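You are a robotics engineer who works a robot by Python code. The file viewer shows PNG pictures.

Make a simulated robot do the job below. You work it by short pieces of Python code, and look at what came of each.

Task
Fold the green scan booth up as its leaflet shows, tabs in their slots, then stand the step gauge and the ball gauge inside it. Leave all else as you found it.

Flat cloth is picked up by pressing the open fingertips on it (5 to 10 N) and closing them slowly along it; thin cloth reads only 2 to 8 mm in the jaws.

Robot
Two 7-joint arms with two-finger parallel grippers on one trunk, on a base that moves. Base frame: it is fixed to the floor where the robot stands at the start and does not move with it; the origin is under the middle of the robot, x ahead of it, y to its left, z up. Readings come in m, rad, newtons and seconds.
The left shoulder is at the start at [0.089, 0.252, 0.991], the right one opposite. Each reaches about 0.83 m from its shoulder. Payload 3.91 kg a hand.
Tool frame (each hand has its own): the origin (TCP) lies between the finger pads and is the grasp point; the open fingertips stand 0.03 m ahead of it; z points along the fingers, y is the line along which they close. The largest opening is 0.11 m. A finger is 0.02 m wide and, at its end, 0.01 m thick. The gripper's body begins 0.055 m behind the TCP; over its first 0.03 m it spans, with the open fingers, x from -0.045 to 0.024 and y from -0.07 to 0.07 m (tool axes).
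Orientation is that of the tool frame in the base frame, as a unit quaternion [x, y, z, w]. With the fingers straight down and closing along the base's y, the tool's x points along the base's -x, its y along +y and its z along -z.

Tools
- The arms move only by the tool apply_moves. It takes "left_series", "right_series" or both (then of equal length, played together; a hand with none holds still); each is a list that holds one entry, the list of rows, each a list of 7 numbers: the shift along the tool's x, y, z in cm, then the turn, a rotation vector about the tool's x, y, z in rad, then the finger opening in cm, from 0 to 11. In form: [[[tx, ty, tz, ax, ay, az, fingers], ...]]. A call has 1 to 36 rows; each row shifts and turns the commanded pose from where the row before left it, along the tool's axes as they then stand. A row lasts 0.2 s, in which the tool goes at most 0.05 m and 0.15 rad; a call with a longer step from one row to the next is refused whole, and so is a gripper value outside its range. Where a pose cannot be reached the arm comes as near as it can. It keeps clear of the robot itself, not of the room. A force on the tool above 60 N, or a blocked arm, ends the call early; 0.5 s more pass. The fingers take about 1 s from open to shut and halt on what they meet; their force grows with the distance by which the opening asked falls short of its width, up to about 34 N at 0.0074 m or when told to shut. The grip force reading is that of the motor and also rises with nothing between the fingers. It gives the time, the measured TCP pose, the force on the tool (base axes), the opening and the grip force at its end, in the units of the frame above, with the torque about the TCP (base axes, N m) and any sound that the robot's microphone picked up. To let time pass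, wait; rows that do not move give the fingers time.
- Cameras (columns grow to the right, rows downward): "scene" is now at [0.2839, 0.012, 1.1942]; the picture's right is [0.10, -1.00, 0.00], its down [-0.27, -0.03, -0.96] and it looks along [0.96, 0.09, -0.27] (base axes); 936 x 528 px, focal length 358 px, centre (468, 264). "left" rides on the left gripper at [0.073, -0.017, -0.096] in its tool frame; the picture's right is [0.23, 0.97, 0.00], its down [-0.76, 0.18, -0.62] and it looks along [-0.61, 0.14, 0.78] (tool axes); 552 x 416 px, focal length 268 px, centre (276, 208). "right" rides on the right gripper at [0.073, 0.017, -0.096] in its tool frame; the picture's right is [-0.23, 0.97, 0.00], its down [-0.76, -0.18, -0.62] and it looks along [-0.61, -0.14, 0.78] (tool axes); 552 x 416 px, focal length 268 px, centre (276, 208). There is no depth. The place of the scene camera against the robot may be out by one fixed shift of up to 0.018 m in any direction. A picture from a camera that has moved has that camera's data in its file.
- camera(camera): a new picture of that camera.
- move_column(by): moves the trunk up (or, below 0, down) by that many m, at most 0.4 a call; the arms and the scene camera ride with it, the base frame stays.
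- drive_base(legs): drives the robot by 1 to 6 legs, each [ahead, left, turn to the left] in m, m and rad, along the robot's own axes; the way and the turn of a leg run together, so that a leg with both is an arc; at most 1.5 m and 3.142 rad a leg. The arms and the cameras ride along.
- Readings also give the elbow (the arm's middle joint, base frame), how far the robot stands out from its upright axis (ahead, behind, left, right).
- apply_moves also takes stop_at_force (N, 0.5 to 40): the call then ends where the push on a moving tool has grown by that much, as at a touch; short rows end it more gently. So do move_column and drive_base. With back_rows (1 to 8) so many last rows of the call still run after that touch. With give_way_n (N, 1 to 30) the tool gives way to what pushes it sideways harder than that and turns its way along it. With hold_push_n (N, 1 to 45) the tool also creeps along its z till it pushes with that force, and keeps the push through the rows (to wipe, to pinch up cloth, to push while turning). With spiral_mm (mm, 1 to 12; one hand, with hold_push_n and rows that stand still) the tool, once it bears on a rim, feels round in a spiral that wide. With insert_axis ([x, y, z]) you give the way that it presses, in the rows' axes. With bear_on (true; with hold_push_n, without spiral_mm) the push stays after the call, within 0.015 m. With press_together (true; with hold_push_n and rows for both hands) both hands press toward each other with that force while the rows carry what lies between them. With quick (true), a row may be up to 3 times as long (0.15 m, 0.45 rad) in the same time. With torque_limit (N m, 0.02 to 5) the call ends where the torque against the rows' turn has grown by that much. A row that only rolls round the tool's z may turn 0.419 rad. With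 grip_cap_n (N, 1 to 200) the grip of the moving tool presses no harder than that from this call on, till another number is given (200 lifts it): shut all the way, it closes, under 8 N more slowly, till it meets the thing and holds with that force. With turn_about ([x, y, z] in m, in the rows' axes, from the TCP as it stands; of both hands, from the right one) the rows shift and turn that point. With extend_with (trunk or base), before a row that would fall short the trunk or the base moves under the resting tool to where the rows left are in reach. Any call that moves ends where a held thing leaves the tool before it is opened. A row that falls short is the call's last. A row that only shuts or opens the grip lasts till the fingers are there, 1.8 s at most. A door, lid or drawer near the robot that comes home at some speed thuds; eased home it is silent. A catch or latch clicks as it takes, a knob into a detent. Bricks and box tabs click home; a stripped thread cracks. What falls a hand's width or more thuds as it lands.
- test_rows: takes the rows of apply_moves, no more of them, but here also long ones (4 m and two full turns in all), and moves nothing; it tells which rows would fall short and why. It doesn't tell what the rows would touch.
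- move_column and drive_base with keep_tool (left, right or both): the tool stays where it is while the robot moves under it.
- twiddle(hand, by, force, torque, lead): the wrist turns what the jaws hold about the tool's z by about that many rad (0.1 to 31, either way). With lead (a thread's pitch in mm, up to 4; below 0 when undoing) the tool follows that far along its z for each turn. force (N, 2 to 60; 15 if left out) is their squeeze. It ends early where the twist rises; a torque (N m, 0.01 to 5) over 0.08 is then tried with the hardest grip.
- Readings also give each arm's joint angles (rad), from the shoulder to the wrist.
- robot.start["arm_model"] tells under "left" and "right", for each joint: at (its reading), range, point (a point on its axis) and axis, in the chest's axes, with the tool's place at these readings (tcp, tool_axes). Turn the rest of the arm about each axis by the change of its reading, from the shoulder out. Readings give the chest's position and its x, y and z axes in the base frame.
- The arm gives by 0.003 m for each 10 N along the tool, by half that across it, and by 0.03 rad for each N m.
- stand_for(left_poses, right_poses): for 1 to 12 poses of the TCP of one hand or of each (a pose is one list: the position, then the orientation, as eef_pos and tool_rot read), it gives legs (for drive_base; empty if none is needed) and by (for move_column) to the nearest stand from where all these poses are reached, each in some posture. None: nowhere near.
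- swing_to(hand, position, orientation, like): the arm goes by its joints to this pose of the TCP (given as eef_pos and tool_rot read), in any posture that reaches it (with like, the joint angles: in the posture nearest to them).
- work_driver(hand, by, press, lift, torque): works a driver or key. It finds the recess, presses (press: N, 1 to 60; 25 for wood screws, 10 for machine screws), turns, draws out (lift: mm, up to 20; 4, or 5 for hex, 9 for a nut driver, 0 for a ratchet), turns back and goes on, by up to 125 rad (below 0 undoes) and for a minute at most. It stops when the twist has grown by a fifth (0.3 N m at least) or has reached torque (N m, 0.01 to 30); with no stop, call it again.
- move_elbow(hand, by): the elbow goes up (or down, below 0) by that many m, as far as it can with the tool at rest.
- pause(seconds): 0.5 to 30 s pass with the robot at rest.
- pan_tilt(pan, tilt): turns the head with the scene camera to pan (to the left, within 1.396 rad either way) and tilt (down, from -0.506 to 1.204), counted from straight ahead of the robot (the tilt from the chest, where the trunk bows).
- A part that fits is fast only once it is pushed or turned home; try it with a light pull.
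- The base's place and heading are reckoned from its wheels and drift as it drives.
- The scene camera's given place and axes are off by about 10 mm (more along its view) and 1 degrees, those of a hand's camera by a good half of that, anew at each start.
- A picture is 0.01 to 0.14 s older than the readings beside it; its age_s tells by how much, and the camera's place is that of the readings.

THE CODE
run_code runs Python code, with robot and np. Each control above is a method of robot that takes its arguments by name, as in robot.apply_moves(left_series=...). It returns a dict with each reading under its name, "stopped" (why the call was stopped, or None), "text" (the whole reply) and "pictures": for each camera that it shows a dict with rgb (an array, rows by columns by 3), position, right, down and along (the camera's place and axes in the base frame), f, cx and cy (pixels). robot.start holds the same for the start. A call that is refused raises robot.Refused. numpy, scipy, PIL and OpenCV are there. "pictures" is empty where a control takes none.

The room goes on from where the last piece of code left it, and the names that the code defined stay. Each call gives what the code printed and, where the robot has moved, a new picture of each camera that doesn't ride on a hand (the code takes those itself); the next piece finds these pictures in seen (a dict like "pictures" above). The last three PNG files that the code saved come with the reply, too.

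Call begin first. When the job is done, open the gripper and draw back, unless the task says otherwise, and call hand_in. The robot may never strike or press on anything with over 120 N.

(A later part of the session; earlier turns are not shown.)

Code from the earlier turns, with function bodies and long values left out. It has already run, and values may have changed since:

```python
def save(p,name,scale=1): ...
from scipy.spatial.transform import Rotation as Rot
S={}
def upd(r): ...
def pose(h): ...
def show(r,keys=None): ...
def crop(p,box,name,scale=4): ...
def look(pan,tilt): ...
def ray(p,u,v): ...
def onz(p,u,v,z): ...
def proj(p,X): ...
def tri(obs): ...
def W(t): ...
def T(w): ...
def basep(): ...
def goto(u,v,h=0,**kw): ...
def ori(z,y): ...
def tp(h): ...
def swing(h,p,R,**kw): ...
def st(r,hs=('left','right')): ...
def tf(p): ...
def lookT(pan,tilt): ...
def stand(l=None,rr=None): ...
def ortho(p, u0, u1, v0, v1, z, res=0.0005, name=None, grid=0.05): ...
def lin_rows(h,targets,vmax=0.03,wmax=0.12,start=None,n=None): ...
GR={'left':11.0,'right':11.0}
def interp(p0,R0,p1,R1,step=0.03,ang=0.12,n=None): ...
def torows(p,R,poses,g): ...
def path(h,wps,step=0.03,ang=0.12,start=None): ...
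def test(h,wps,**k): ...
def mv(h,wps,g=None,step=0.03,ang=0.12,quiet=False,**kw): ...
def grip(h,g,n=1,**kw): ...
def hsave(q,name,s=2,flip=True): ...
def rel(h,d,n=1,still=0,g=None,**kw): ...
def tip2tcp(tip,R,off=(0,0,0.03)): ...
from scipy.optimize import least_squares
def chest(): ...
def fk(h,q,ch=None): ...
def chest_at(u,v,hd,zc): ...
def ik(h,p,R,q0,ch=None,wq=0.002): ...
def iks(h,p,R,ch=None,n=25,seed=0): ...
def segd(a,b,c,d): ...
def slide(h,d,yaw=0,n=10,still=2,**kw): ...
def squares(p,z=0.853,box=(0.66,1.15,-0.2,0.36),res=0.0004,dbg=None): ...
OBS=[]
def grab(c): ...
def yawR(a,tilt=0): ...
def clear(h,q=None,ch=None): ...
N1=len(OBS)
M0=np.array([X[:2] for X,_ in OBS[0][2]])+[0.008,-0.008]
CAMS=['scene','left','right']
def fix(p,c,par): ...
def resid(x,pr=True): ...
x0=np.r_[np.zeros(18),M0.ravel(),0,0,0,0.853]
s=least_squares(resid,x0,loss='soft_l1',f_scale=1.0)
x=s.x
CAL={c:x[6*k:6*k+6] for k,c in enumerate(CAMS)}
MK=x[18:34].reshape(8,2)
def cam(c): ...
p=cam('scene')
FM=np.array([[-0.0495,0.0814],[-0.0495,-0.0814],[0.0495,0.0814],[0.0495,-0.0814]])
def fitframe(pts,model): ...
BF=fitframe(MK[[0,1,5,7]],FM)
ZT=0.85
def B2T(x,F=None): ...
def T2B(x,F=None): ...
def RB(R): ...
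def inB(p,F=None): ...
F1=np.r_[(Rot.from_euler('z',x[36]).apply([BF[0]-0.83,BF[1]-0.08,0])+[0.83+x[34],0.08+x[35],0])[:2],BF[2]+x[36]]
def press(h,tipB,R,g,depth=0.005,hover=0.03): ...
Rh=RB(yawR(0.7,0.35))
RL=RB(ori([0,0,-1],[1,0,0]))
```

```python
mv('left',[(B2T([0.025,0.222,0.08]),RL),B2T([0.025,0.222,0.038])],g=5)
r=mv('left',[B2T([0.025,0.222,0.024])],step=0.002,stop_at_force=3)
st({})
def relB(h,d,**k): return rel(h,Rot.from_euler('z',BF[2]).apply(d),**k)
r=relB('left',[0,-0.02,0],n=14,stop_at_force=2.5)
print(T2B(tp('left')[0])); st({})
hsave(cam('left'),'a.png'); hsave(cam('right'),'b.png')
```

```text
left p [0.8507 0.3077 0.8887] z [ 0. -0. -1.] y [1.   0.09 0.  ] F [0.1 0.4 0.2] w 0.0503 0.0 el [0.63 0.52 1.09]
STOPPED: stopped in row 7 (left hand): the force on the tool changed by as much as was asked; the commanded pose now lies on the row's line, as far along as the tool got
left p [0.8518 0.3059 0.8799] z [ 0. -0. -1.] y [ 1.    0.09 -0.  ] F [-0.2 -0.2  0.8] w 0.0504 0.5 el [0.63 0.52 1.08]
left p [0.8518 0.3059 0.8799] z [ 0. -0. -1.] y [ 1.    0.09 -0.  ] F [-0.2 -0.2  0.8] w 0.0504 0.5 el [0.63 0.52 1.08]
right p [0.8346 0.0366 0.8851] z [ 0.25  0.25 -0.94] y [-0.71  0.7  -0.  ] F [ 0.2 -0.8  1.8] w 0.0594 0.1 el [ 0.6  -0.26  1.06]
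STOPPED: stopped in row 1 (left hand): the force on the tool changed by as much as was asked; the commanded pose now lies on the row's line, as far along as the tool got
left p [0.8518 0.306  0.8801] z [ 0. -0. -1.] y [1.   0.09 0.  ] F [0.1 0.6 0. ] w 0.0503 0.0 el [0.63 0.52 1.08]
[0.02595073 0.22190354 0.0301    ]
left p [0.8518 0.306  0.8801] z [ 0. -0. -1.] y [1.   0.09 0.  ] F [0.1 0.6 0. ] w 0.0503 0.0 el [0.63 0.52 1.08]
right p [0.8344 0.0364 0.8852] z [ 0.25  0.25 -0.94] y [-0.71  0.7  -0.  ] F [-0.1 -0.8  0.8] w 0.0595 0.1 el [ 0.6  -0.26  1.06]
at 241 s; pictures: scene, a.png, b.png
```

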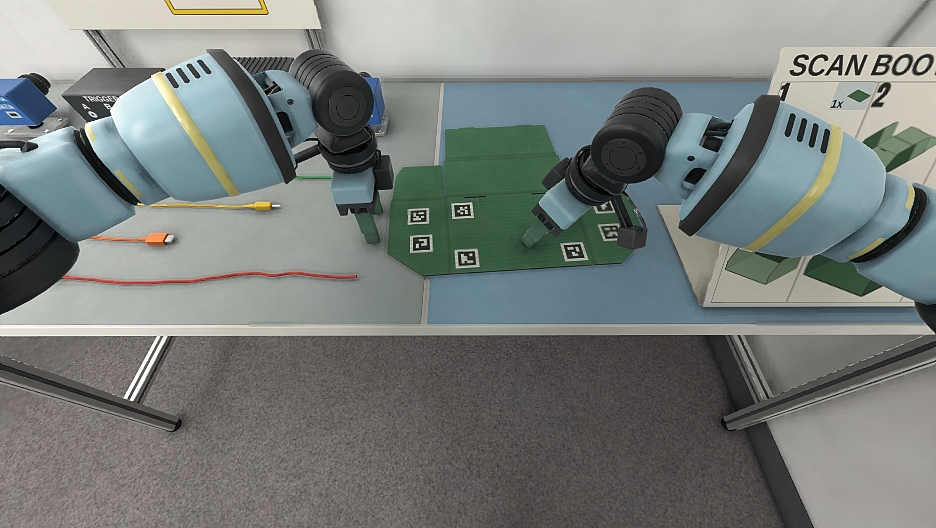

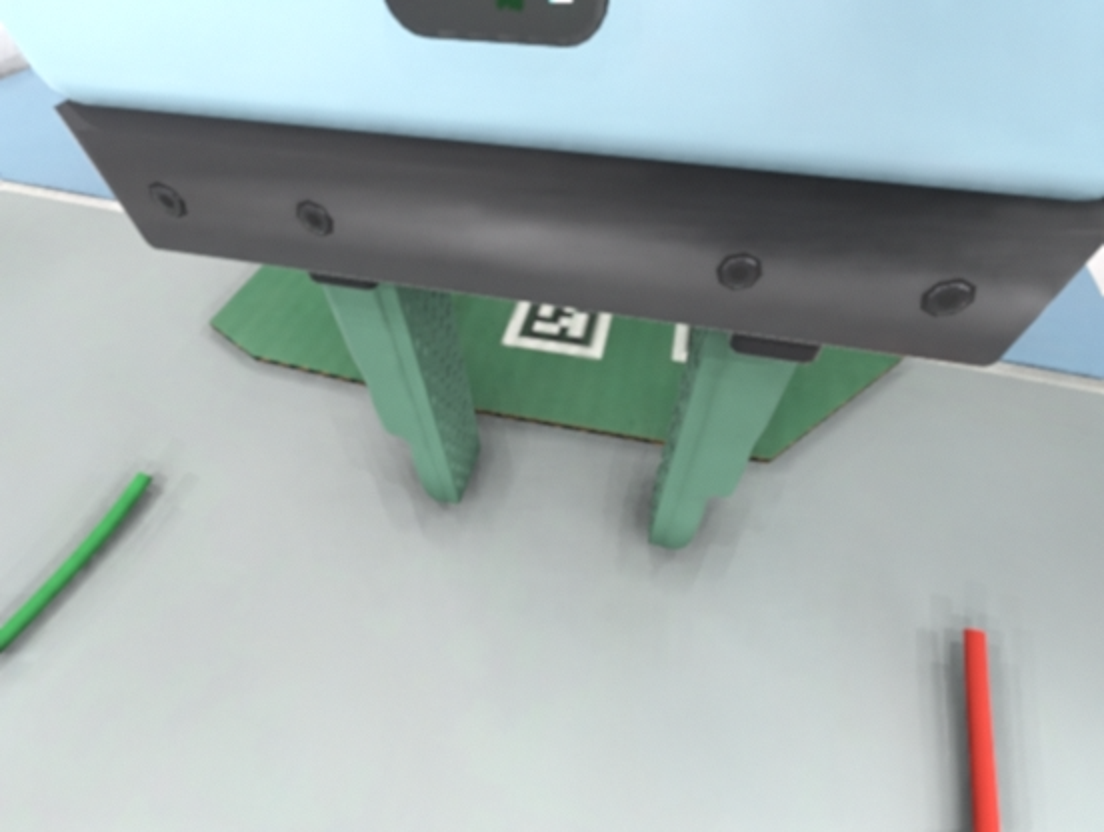

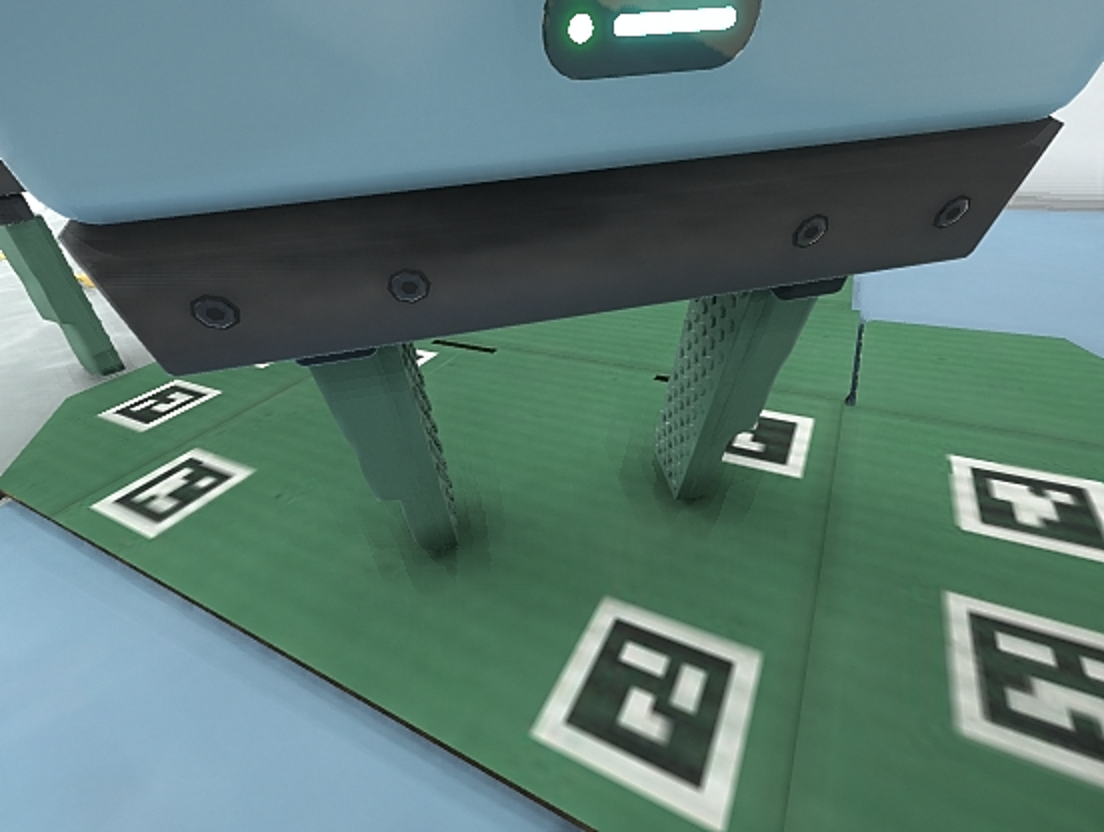

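```python
def bear(h,N=15,n=8):
    r=upd(robot.apply_moves(**{h+'_series':[[[0,0,0,0,0,0,GR[h]]]*n]},hold_push_n=N,bear_on=True)); st(r,h); return r
r=bear('right'); print(r['text'][-300:])
relB('left',[0,0,0.0006],still=2)
r=relB('left',[0,-0.02,0],n=14,stop_at_force=2.5)
print(T2B(tp('left')[0])); st({})
hsave(cam('left'),'a.png')
```

```text
right p [0.8365 0.0369 0.8836] z [ 0.25  0.25 -0.93] y [-0.71  0.71 -0.  ] F [-5.3 -4.3 14.2] w 0.0595 0.1 el [ 0.6  -0.25  1.06]
, -3.316]
trunk travel left (down, up): [-0.407, 0.107]
robot x, y, heading: [0.1342, 0.2701, 0.564]
stands out: [0.65, 0.289, 0.43, 0.49]
chest position: [0.1701, 0.2964, 1.1536]
chest axes: [[0.759, 0.4819, -0.4378], [-0.5359, 0.8443, 0.0001], [0.3697, 0.2346, 0.8991]]
head pan, tilt: [0.0, 0.949]
left p [0.8535 0.3055 0.8797] z [ 0. -0. -1.] y [1.   0.09 0.  ] F [-0.1  0.6 -0.8] w 0.0503 0.0 el [0.63 0.52 1.09]
STOPPED: stopped in row 3 (left hand): the force on the tool changed by as much as was asked; the commanded pose now lies on the row's line, as far along as the tool got
left p [0.8534 0.3046 0.8809] z [ 0. -0. -1.] y [1.   0.09 0.  ] F [ 0.1 -1.6  0.1] w 0.0503 0.0 el [0.63 0.52 1.09]
[0.02736832 0.22046117 0.0309    ]
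left p [0.8534 0.3046 0.8809] z [ 0. -0. -1.] y [1.   0.09 0.  ] F [ 0.1 -1.6  0.1] w 0.0503 0.0 el [0.63 0.52 1.09]
right p [0.8365 0.037  0.8836] z [ 0.25  0.25 -0.93] y [-0.71  0.7  -0.  ] F [-2.1 -3.  13.3] w 0.0595 0.0 el [ 0.6  -0.25  1.06]
at 246 s; pictures: scene, a.png
```

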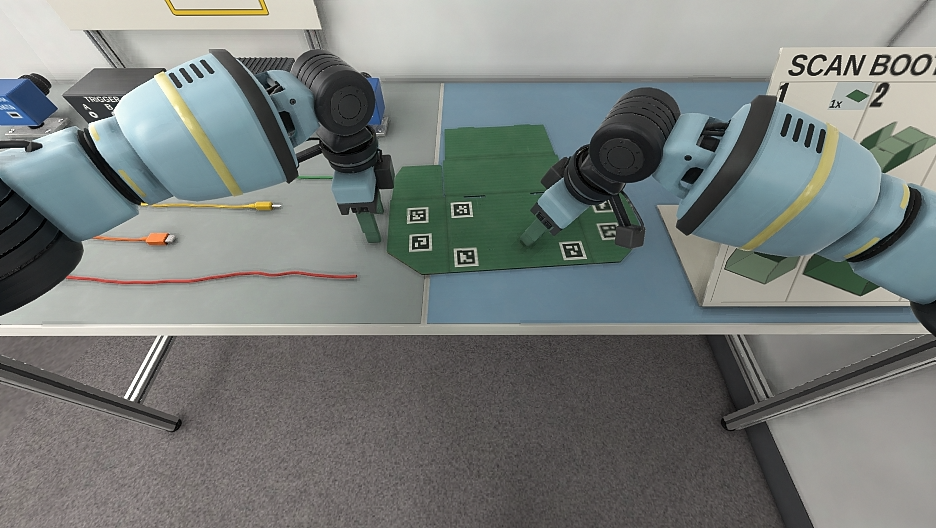

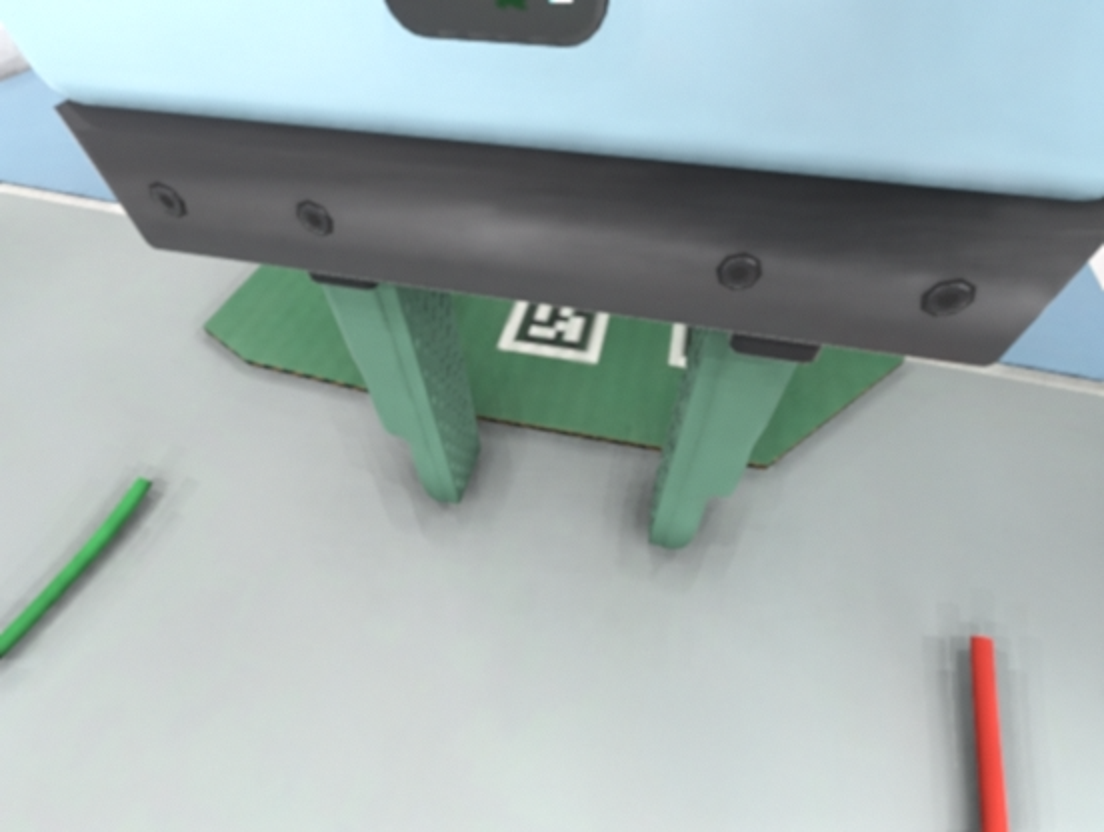

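```python
def FB(h): return Rot.from_euler('z',-BF[2]).apply(T(S[h+'_force']))
def stB(h): print(h,'B',np.round(T2B(tp(h)[0]),4),'F',np.round(FB(h),1))
def stepB(h,d,n=1,still=3):
    p,R=tp(h); dd=R.inv().apply(Rot.from_euler('z',BF[2]).apply(np.array(d,float)))*100/n
    rows=[[float(x) for x in dd]+[0,0,0,GR[h]]]*n+[[0,0,0,0,0,0,GR[h]]]*still
    r=upd(robot.apply_moves(**{h+'_series':[rows]})); 
    if r['stopped']: print(r['stopped'])
    stB(h); return r
stepB('left',[0,-0.005,-0.0003],n=3)
for i in range(8):
    stepB('left',[0,-0.001,0])
    if FB('left')[1]>2.5: break
stB('right')
hsave(cam('left'),'a.png')
```

```text
left B [0.0263 0.2174 0.0297] F [-0.6  1.5  2.7]
left B [0.0263 0.2172 0.0297] F [0.8 3.4 3.6]
right B [-0.0121 -0.0447  0.0336] F [-1.5 -3.4 13.3]
at 248 s; pictures: scene, a.png
```

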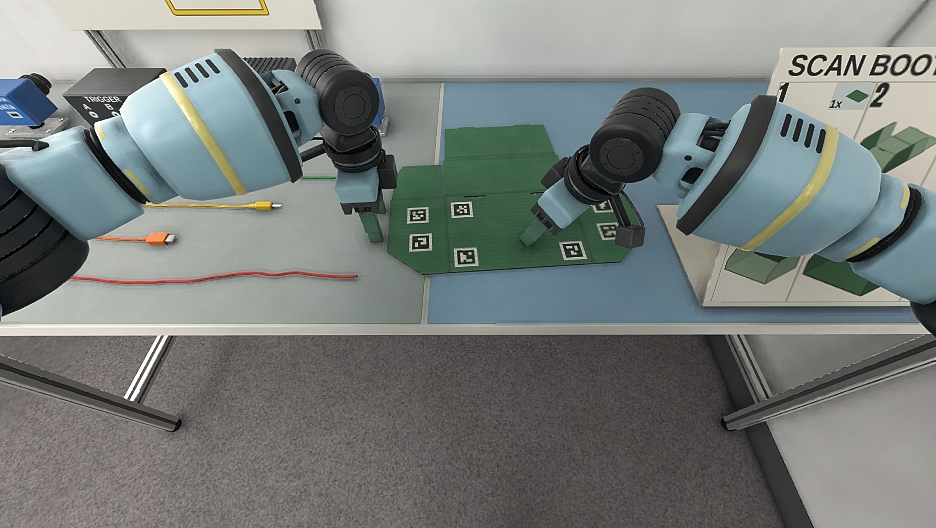

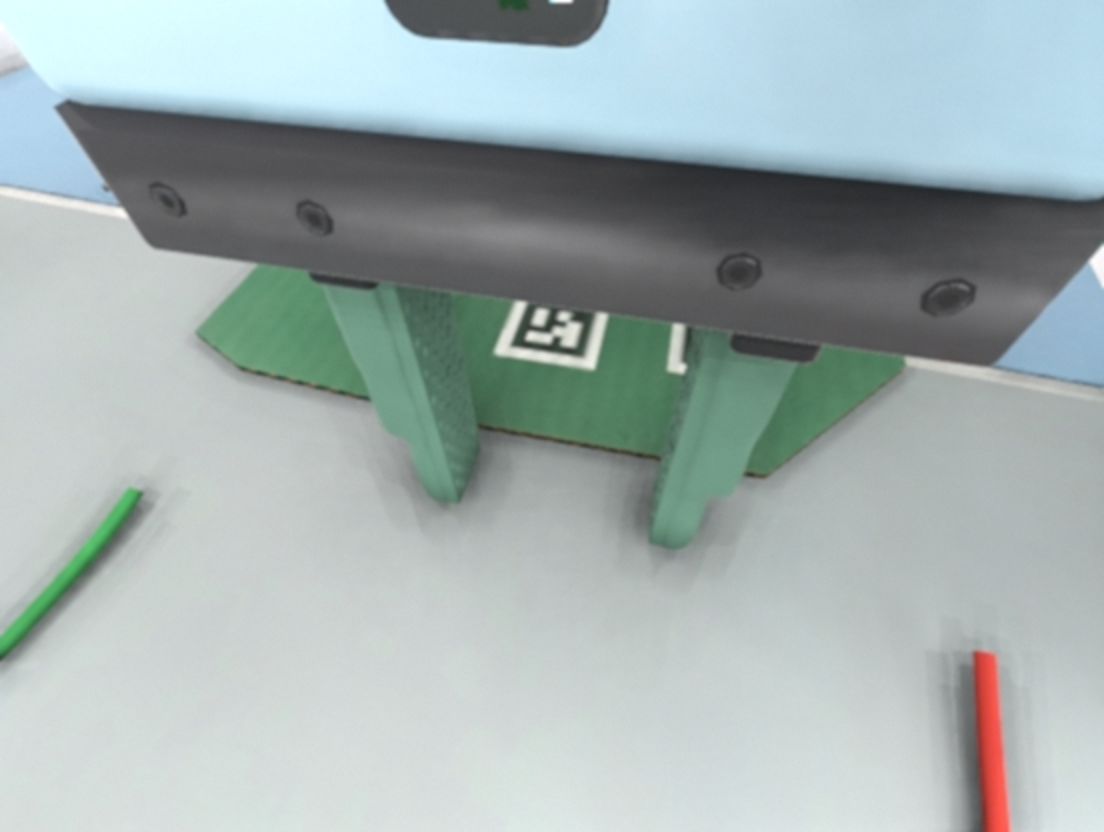

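```python
stepB('left',[0,0,0.001])
for i in range(10):
    f=FB('left')
    stepB('left',[0,-0.001,0.0003 if f[2]>1 else 0])
    f=FB('left')
    if f[1]>3+max(f[2],0): break
stB('right')
hsave(cam('left'),'a.png')
```

```text
left B [0.0268 0.2145 0.0312] F [0.8 1.  0.9]
left B [0.0269 0.2143 0.0315] F [ 0.1  0.1 -0.5]
left B [0.0273 0.2139 0.03  ] F [0.1 0.3 0.6]
left B [0.0279 0.2115 0.03  ] F [0.2 0.1 0. ]
left B [0.027 0.211 0.031] F [-0.  -0.2  0.1]
left B [0.0268 0.2112 0.0302] F [-0.1 -1.1 -0.8]
left B [0.0268 0.211  0.0307] F [-0.5  2.1  0. ]
left B [0.0269 0.2108 0.0305] F [ 0.   4.9 -0.8]
right B [-0.0119 -0.0445  0.0336] F [-2.2 -2.8 13.6]
at 255 s; pictures: scene, a.png
```

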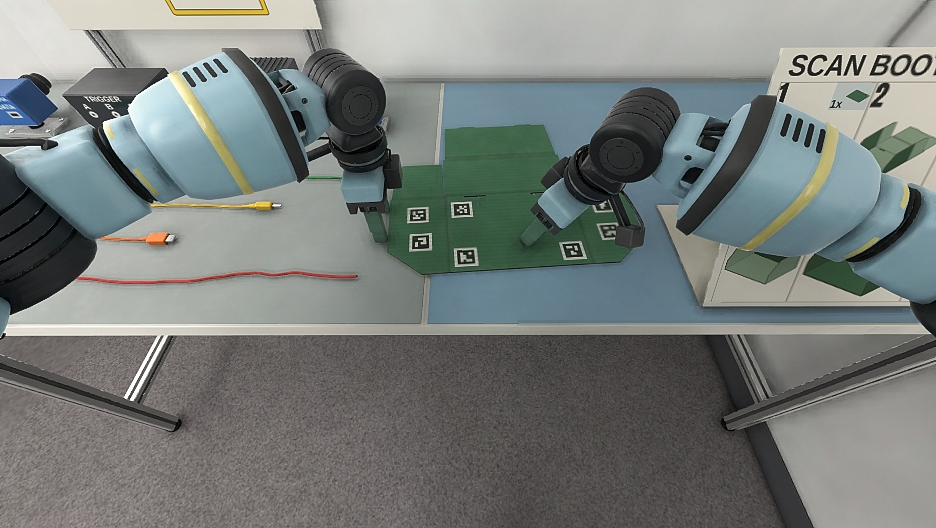

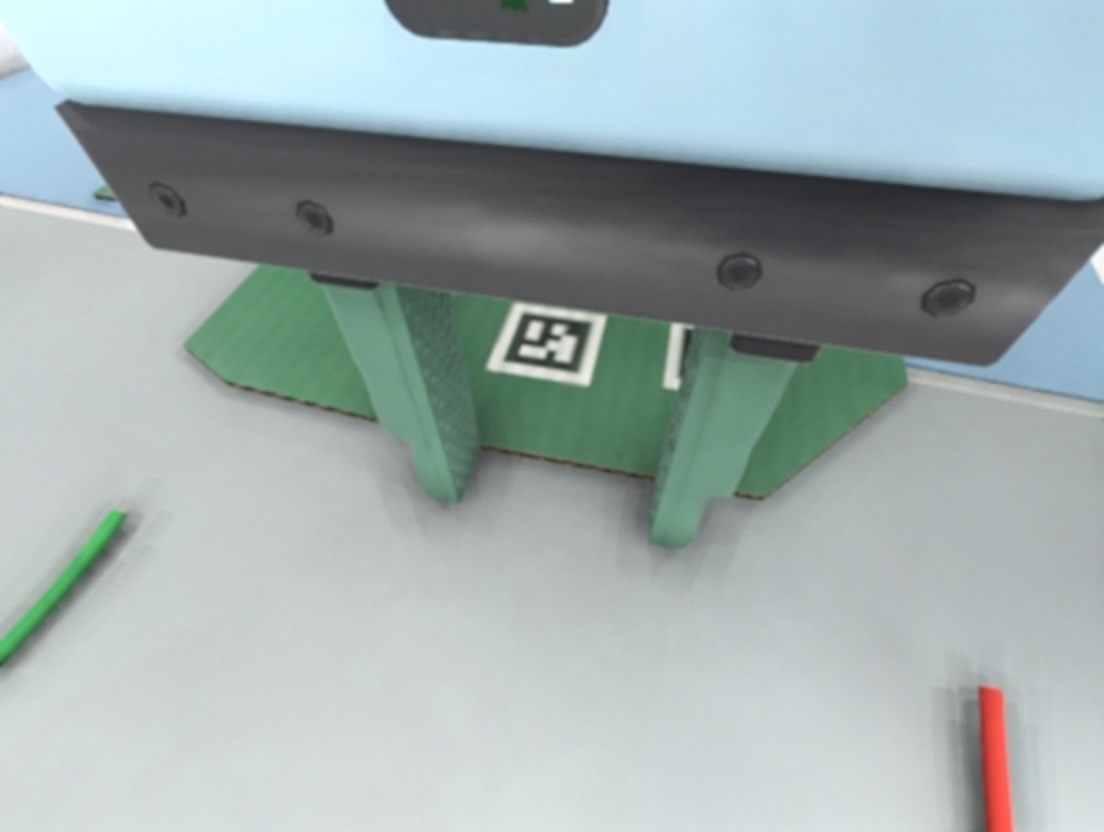

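```python
def relpath(h,ds,still=3,**kw):
    # ds: cumulative offsets in box frame
    p,R=tp(h); Rz=Rot.from_euler('z',BF[2]); poses=[(p+Rz.apply(d),R) for d in ds]; poses+=[poses[-1]]*still
    r=upd(robot.apply_moves(**{h+'_series':[torows(p,R,poses,GR[h])]},**kw))
    if r['stopped']: print(r['stopped'])
    for k in r:
        if 'sound' in k or 'heard' in k: print(k,r[k])
    stB(h); return r
rr=0.0935
ths=np.radians(np.linspace(0,25,15))[1:]
relpath('left',[[0,-rr*(1-np.cos(t))-0.001*min(1,i/2+.5),rr*np.sin(t)] for i,t in enumerate(ths)])
stB('right')
hsave(cam('left'),'a.png'); hsave(cam('right'),'b.png')
```

```text
left B [0.0264 0.1987 0.0688] F [-0.1 -0.1  0. ]
right B [-0.0111 -0.0446  0.0337] F [-2.5 -3.  13.2]
at 258 s; pictures: scene, a.png, b.png
```

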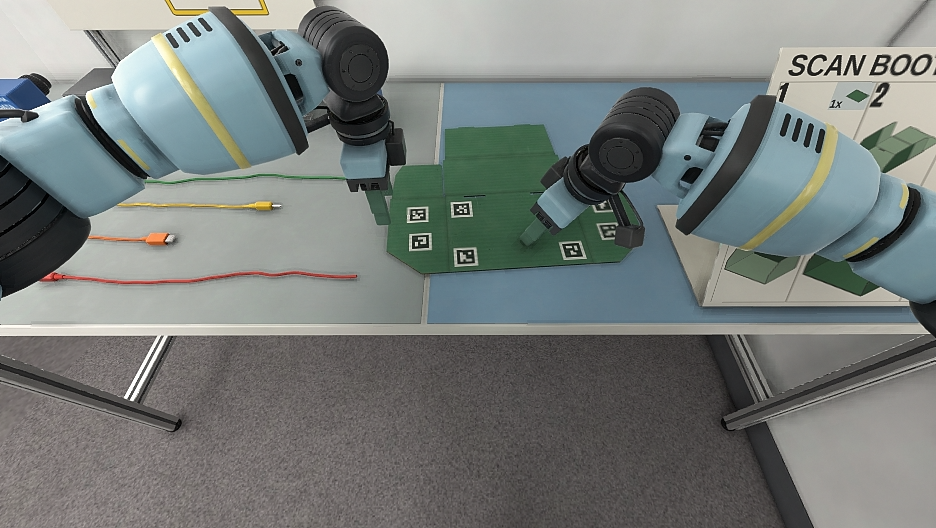

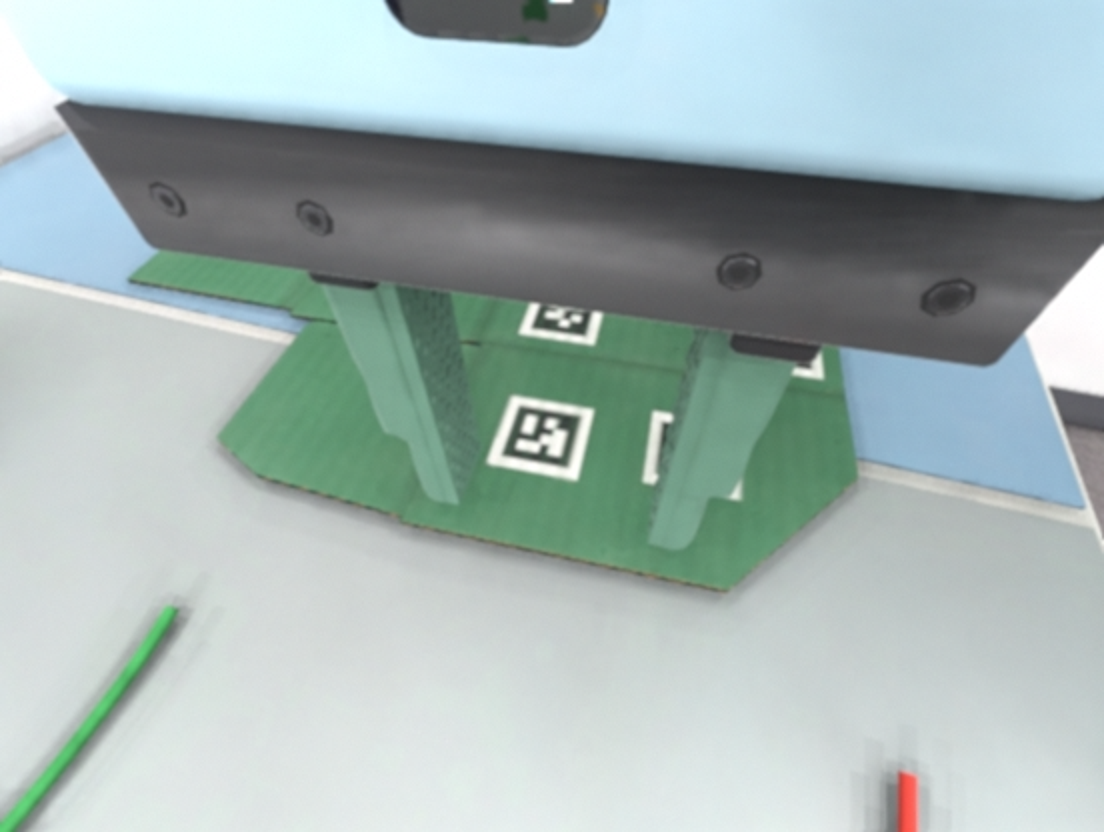

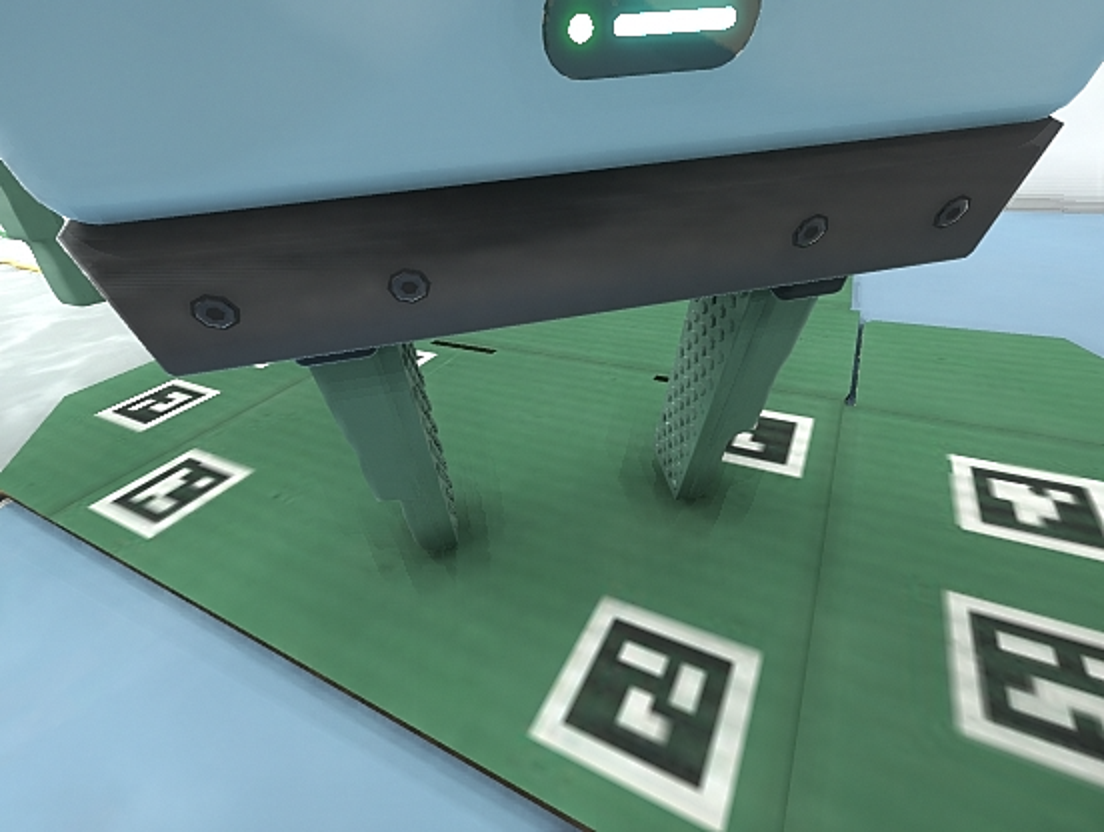

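```python
bear('right',25)
mv('left',[B2T([0.026,0.218,0.06]),B2T([0.026,0.215,0.036])],quiet=True)
r=mv('left',[B2T([0.026,0.215,0.024])],step=0.002,stop_at_force=2.5,quiet=True); stB('left')
def toedge(h,dirv,Fgoal=8,maxn=16):
    dirv=np.array(dirv,float)
    for i in range(maxn):
        f=FB(h)
        stepB(h,dirv*0.001+[0,0,0.0003 if f[2]>1.5 else 0])
        f=FB(h)
        if -f@dirv>Fgoal+max(f[2],0): break
toedge('left',[0,-1,0])
for i in range(5):
    stepB('left',[0,-0.0002,0.0015])
    if FB('left')[1]<2: break
hsave(cam('left'),'a.png')
```

```text
right p [0.8384 0.0389 0.8837] z [ 0.26  0.25 -0.93] y [-0.71  0.71 -0.  ] F [-5.2 -5.8 24.1] w 0.0595 0.0 el [ 0.6  -0.25  1.06]
STOPPED: stopped in row 6 (left hand): the force on the tool changed by as much as was asked; the commanded pose now lies on the row's line, as far along as the tool got
left p [0.8536 0.2982 0.8803] z [ 0. -0. -1.] y [1.   0.08 0.  ] F [-0.   0.4 -0.3] w 0.0504 0.0 el [0.63 0.51 1.08]
left B [0.0271 0.2141 0.0303] F [ 0.   0.4 -0.3]
left B [0.0267 0.2139 0.0301] F [ 0.5 -0.3  1.5]
left B [0.0272 0.2124 0.0315] F [-1.1  0.5 -0.2]
left B [0.0275 0.2133 0.0297] F [-0.4  1.5  1.5]
left B [0.0266 0.2111 0.031 ] F [-0.3  1.7 -0.4]
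left B [0.0264 0.211  0.0312] F [ 1.2  2.2 -0.1]
left B [0.0265 0.2108 0.0311] F [-0.7  5.2  0.4]
left B [0.0267 0.2107 0.031 ] F [-1.1  7.1  0.5]
left B [0.0268 0.2106 0.0309] F [-0.8  8.4  0.5]
left B [0.0256 0.2108 0.0302] F [-1.2  9.9 -0.9]
left B [0.0271 0.2111 0.0304] F [ 0.8 10.3 -0.6]
left B [0.0261 0.2115 0.0324] F [ 1.5  9.9 -0.1]
left B [0.0272 0.2103 0.0334] F [ 0.7 10.2 -0.3]
left B [0.0282 0.2108 0.0346] F [ 0.2 11.9  0.1]
left B [0.0278 0.2107 0.0369] F [ 1.  10.1 -0.3]
at 276 s; pictures: scene, a.png
```

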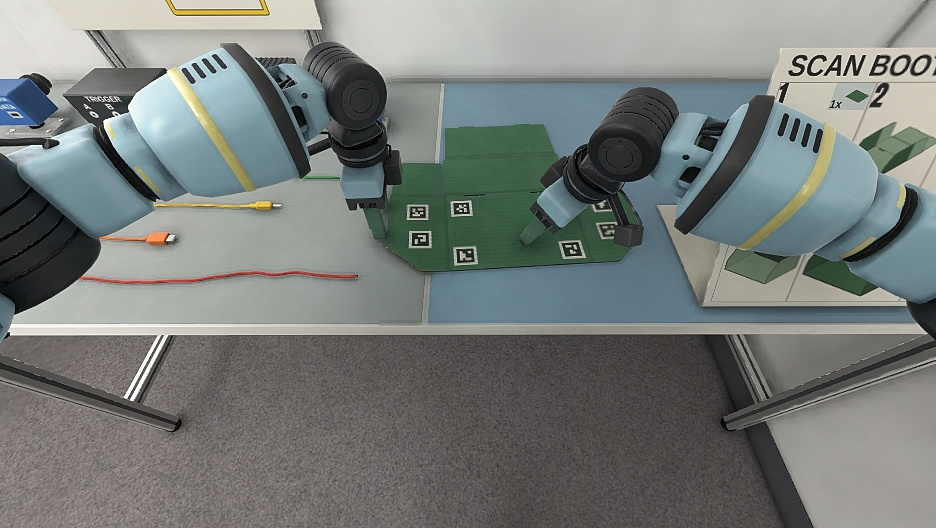

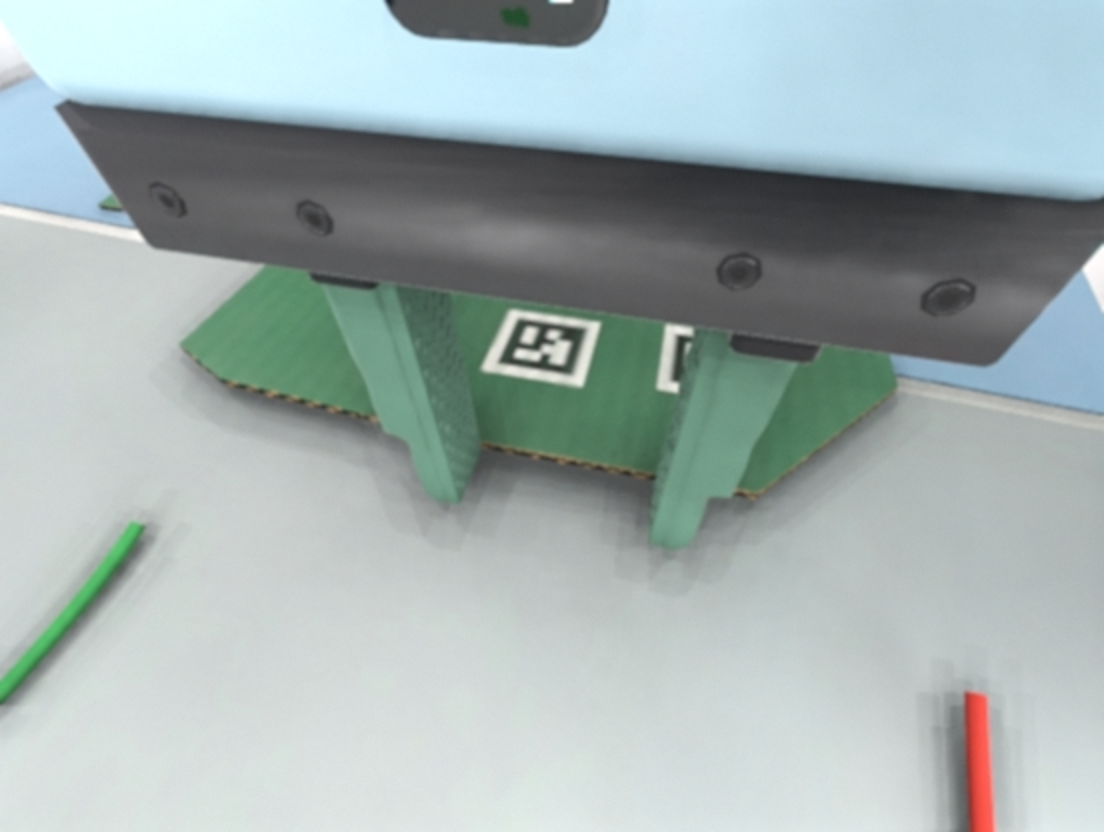

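```python
def arclift(h,out,rr,th_to,Fg=9,ds=0.003,z0=0.030):
    out=np.array(out,float)
    for i in range(40):
        z=T2B(tp(h)[0])[2]-z0; th=np.arcsin(np.clip(z/rr,0,1))
        if th>=np.radians(th_to): break
        tm=th+ds/rr/2
        rad=out*np.cos(tm)+[0,0,np.sin(tm)]; tan=-out*np.sin(tm)+[0,0,np.cos(tm)]
        fr=FB(h)@rad
        if fr<1.5 and i>0: print('lost'); return False
        stepB(h,tan*ds-rad*np.clip((Fg-fr)/2500*0.6,-0.001,0.001),n=2,still=2)
    return True
arclift('left',[0,1,0],0.0935,30)
hsave(cam('left'),'a.png')
```

```text
left B [0.0274 0.2103 0.0398] F [-0.2 10.2  0. ]
left B [0.0265 0.205  0.0435] F [-0.1  0.5  0.5]
lost
at 278 s; pictures: scene, a.png
```

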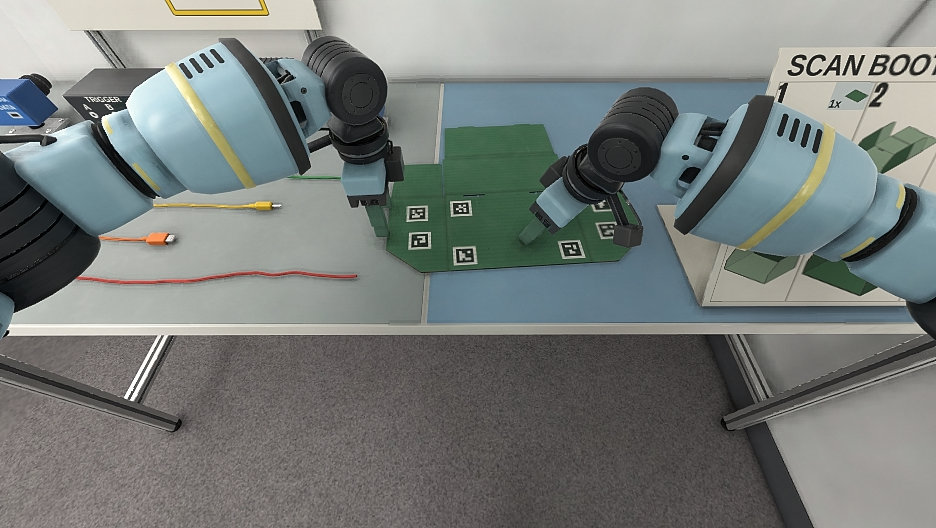

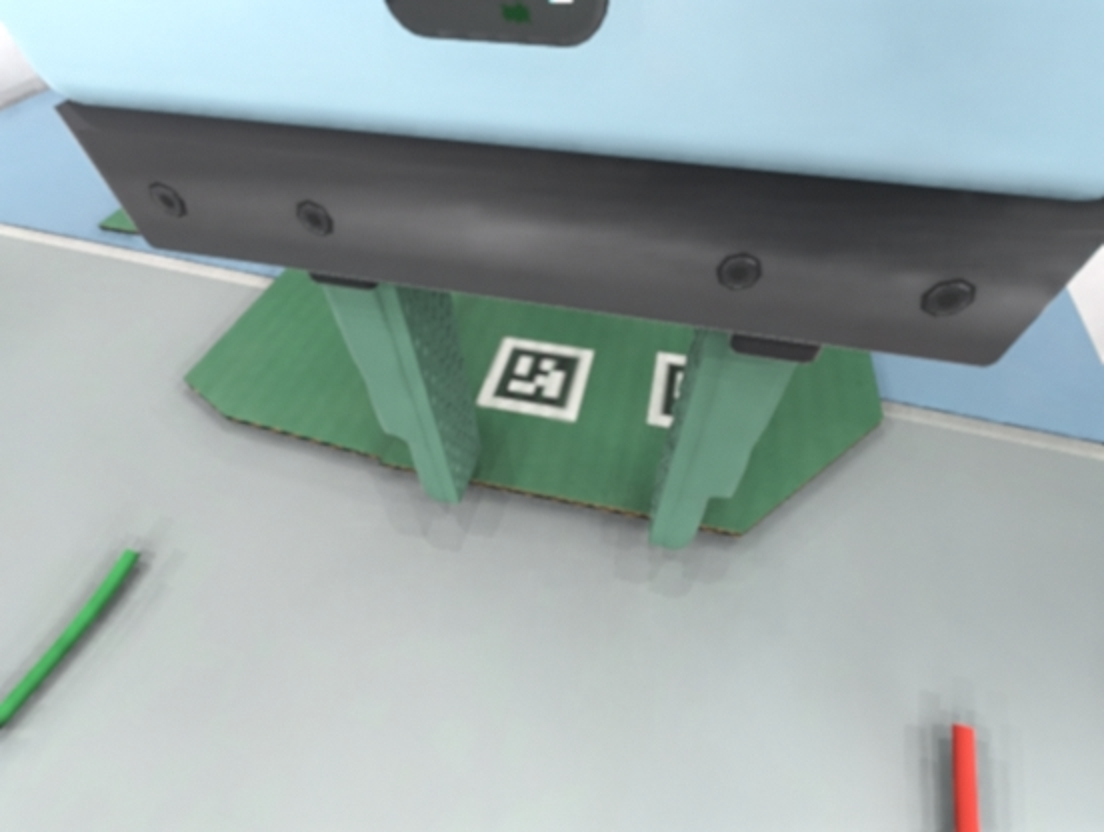

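```python
mv('left',[B2T([0.026,0.22,0.10]),[0.76,0.36,1.0]],quiet=True)
slide('right',[-0.09,0.005,0],-0.08,n=14,hold_push_n=10)
rel('right',[0,0,0.03],n=3)
mv('right',[([0.66,-0.05,1.0],yawR(0.5,0.2))],quiet=True)
def locate(ps=None,guess=None,tol=0.035,pr=True):
    global BF
    G=BF if guess is None else np.array(guess)
    pts=[];mod=[]
    for p in ps or [cam('scene')]:
        for X,px in squares(p,z=0.8527,box=(G[0]-0.16,G[0]+0.16,G[1]-0.16,G[1]+0.16)):
            b=T2B(X,G)[:2]; d=np.linalg.norm(FM-b,axis=1); j=np.argmin(d)
            if d[j]<tol: pts.append(X[:2]);mod.append(FM[j])
    if len(set(map(tuple,mod)))<2: print('locate failed',len(pts)); return False
    BF=fitframe(pts,mod); e=np.linalg.norm(B2T(np.c_[mod,np.zeros(len(mod))])[:,:2]-pts,axis=1)
    if pr: print('BF',np.round(BF,4),'n',len(pts),'err',np.round(e.max(),4))
    return True
locate(guess=BF+[-0.085,0.005,-0.06])
p=cam('scene'); ortho(p,0.6,1.1,-0.2,0.4,0.85,res=0.0006,name='a.png');
```

```text
right p [0.7496 0.0441 0.8847] z [ 0.28  0.24 -0.93] y [-0.65  0.76 -0.  ] F [ 5.7  0.6 15.7] w 0.0592 0.0 el [ 0.58 -0.29  1.05]
right p [0.7479 0.0436 0.907 ] z [ 0.27  0.23 -0.93] y [-0.65  0.76 -0.  ] F [-0.4 -0.   0.5] w 0.0594 0.0 el [ 0.58 -0.28  1.06]
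BF [0.7685 0.0887 0.0197] n 4 err 0.0003
at 286 s; pictures: scene, a.png
```

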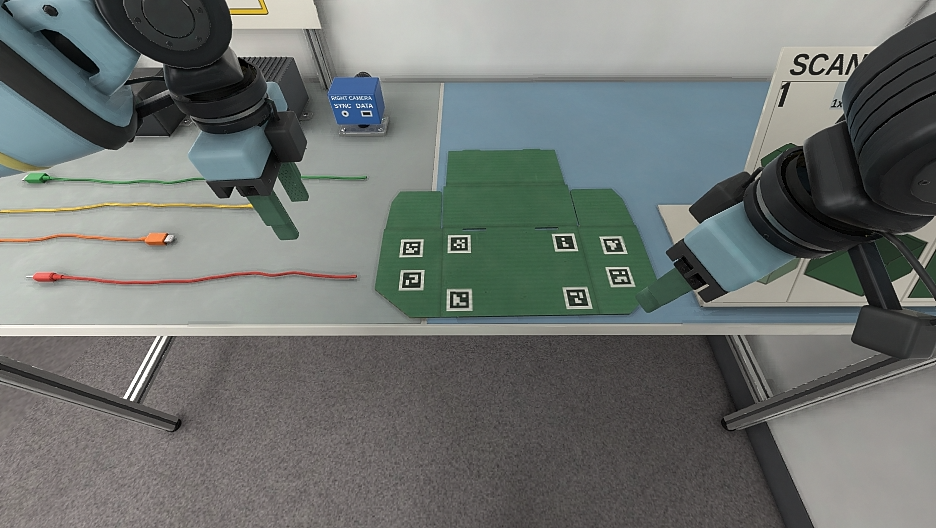

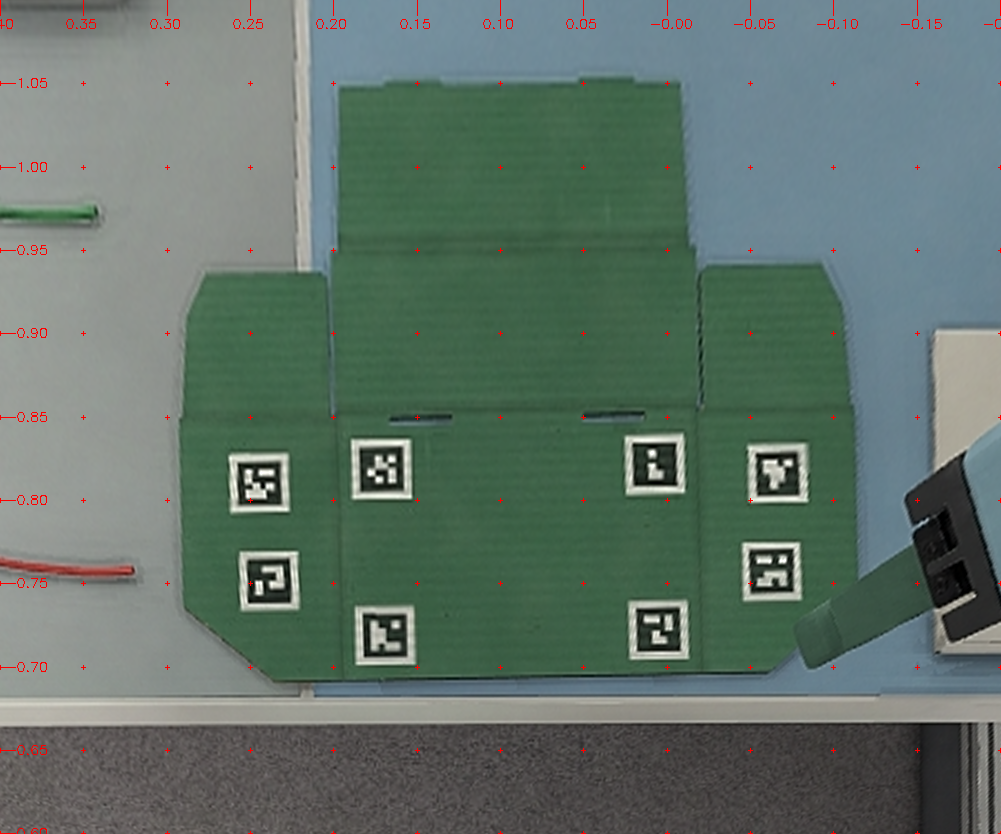

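```python
Rh=RB(yawR(0.6,0.25))
press('right',[0.055,-0.04,0.003],Rh,6.0,depth=0.003)
slide('right',[-0.10,0.0,0],-0.01,n=16,hold_push_n=10)
bear('right',15)
locate(guess=BF+[-0.095,0,-0.01])
p=cam('scene'); ortho(p,0.55,1.05,-0.2,0.4,0.852,res=0.0006,name='a.png');
```

```text
STOPPED: stopped in row 6 (right hand): the force on the tool changed by as much as was asked; the commanded pose now lies on the row's line, as far along as the tool got
right p [0.8264 0.0516 0.8844] z [ 0.19  0.14 -0.97] y [-0.58  0.81  0.  ] F [ 0.8 -0.8 -0.2] w 0.0594 0.0 el [ 0.61 -0.23  1.06]
right p [0.8264 0.0516 0.8842] z [ 0.19  0.14 -0.97] y [-0.58  0.81  0.  ] F [-0.6  0.   6.1] w 0.0592 0.0 el [ 0.61 -0.23  1.06]
({'up': 0.182, 'fore': 0.123, 'hand': 0.185, 'cam': 0.169}, 'el', [0.61, -0.23, 1.06], 'wr', [0.79, 0.03, 1.07])
right p [0.7309 0.052  0.8842] z [ 0.21  0.14 -0.97] y [-0.57  0.82 -0.  ] F [ 5.4  0.6 14. ] w 0.0592 0.0 el [ 0.59 -0.27  1.04]
right p [0.7307 0.052  0.8841] z [ 0.21  0.14 -0.97] y [-0.57  0.82 -0.  ] F [ 6.1  0.7 16.1] w 0.0592 0.0 el [ 0.59 -0.26  1.04]
BF [ 0.6811  0.0896 -0.0007] n 3 err 0.0002
at 297 s; pictures: scene, a.png
```

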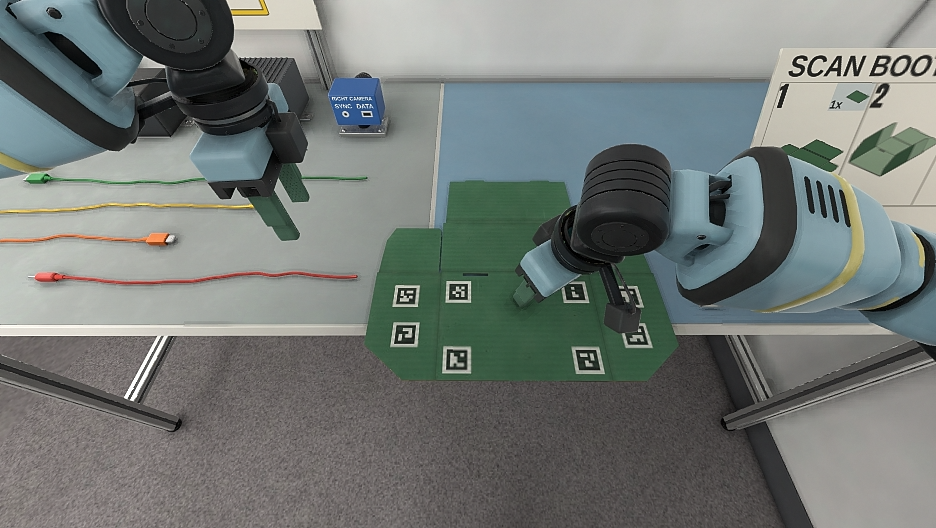

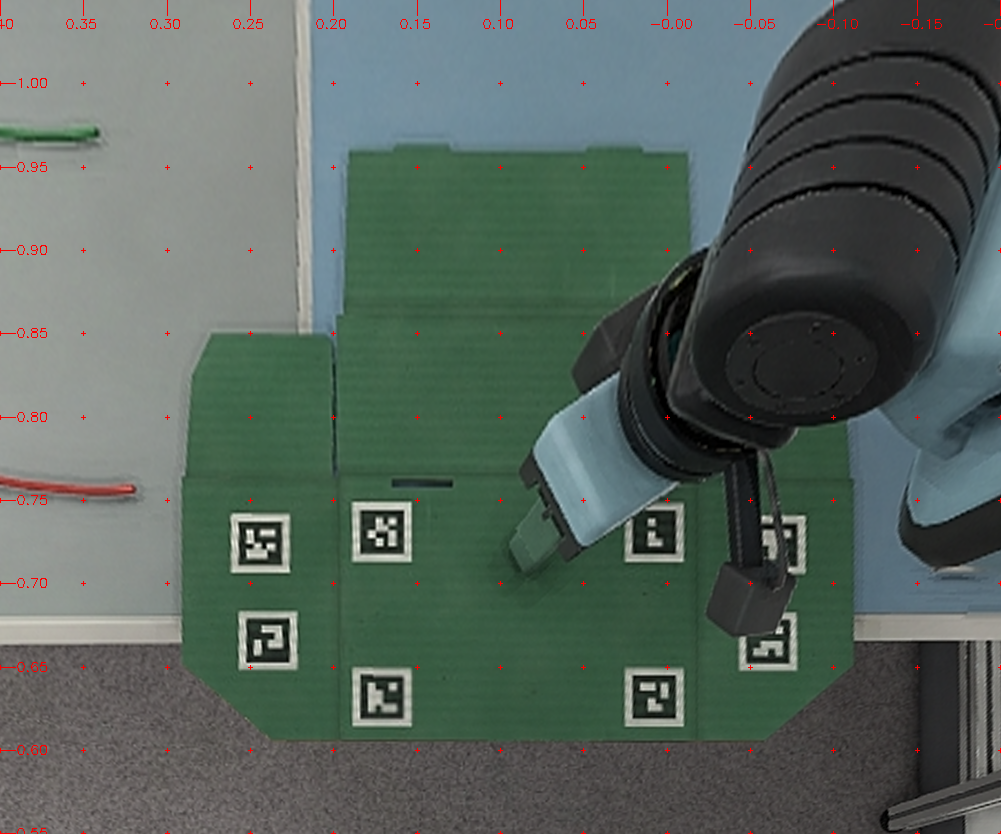

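```python
RL=RB(ori([0.25,-0.55,-0.8],[0.91,0.41,0]))
def tcpfor(cB,R,off=(-0.01,0,0.03)): return B2T(cB)-R.apply(off)
c0=np.array([-0.028,0.204,-0.017])
test('left',[(tcpfor(c0+[-0.01,0.02,0.06],RL),RL),tcpfor(c0,RL),tcpfor([-0.028,0.15,0.06],RL),tcpfor([-0.028,0.06,0.06],RL)])
mv('left',[(tcpfor(c0+[-0.01,0.03,0.08],RL),RL),tcpfor(c0+[-0.005,0.015,0.02],RL)],g=0)
hsave(cam('left'),'a.png')
mv('left',[tcpfor(c0,RL)],step=0.005)
st({})
hsave(cam('left'),'b.png')
```

```text
every row is in reach
left p [0.6352 0.3324 0.8736] z [ 0.25 -0.55 -0.8 ] y [ 0.91  0.41 -0.  ] F [ 0.8 -0.1 -0.2] w 0.0 24.7 el [0.45 0.71 1.05]
left p [0.6433 0.3173 0.8497] z [ 0.25 -0.55 -0.8 ] y [ 0.91  0.41 -0.  ] F [ 0.1  0.7 -0.8] w 0.0 24.9 el [0.46 0.69 1.04]
left p [0.6433 0.3173 0.8497] z [ 0.25 -0.55 -0.8 ] y [ 0.91  0.41 -0.  ] F [ 0.1  0.7 -0.8] w 0.0 24.9 el [0.46 0.69 1.04]
right p [0.7304 0.0521 0.8841] z [ 0.21  0.14 -0.97] y [-0.57  0.82 -0.  ] F [ 3.6 -0.3 16.8] w 0.0592 0.1 el [ 0.59 -0.27  1.04]
at 301 s; pictures: scene, a.png, b.png
```

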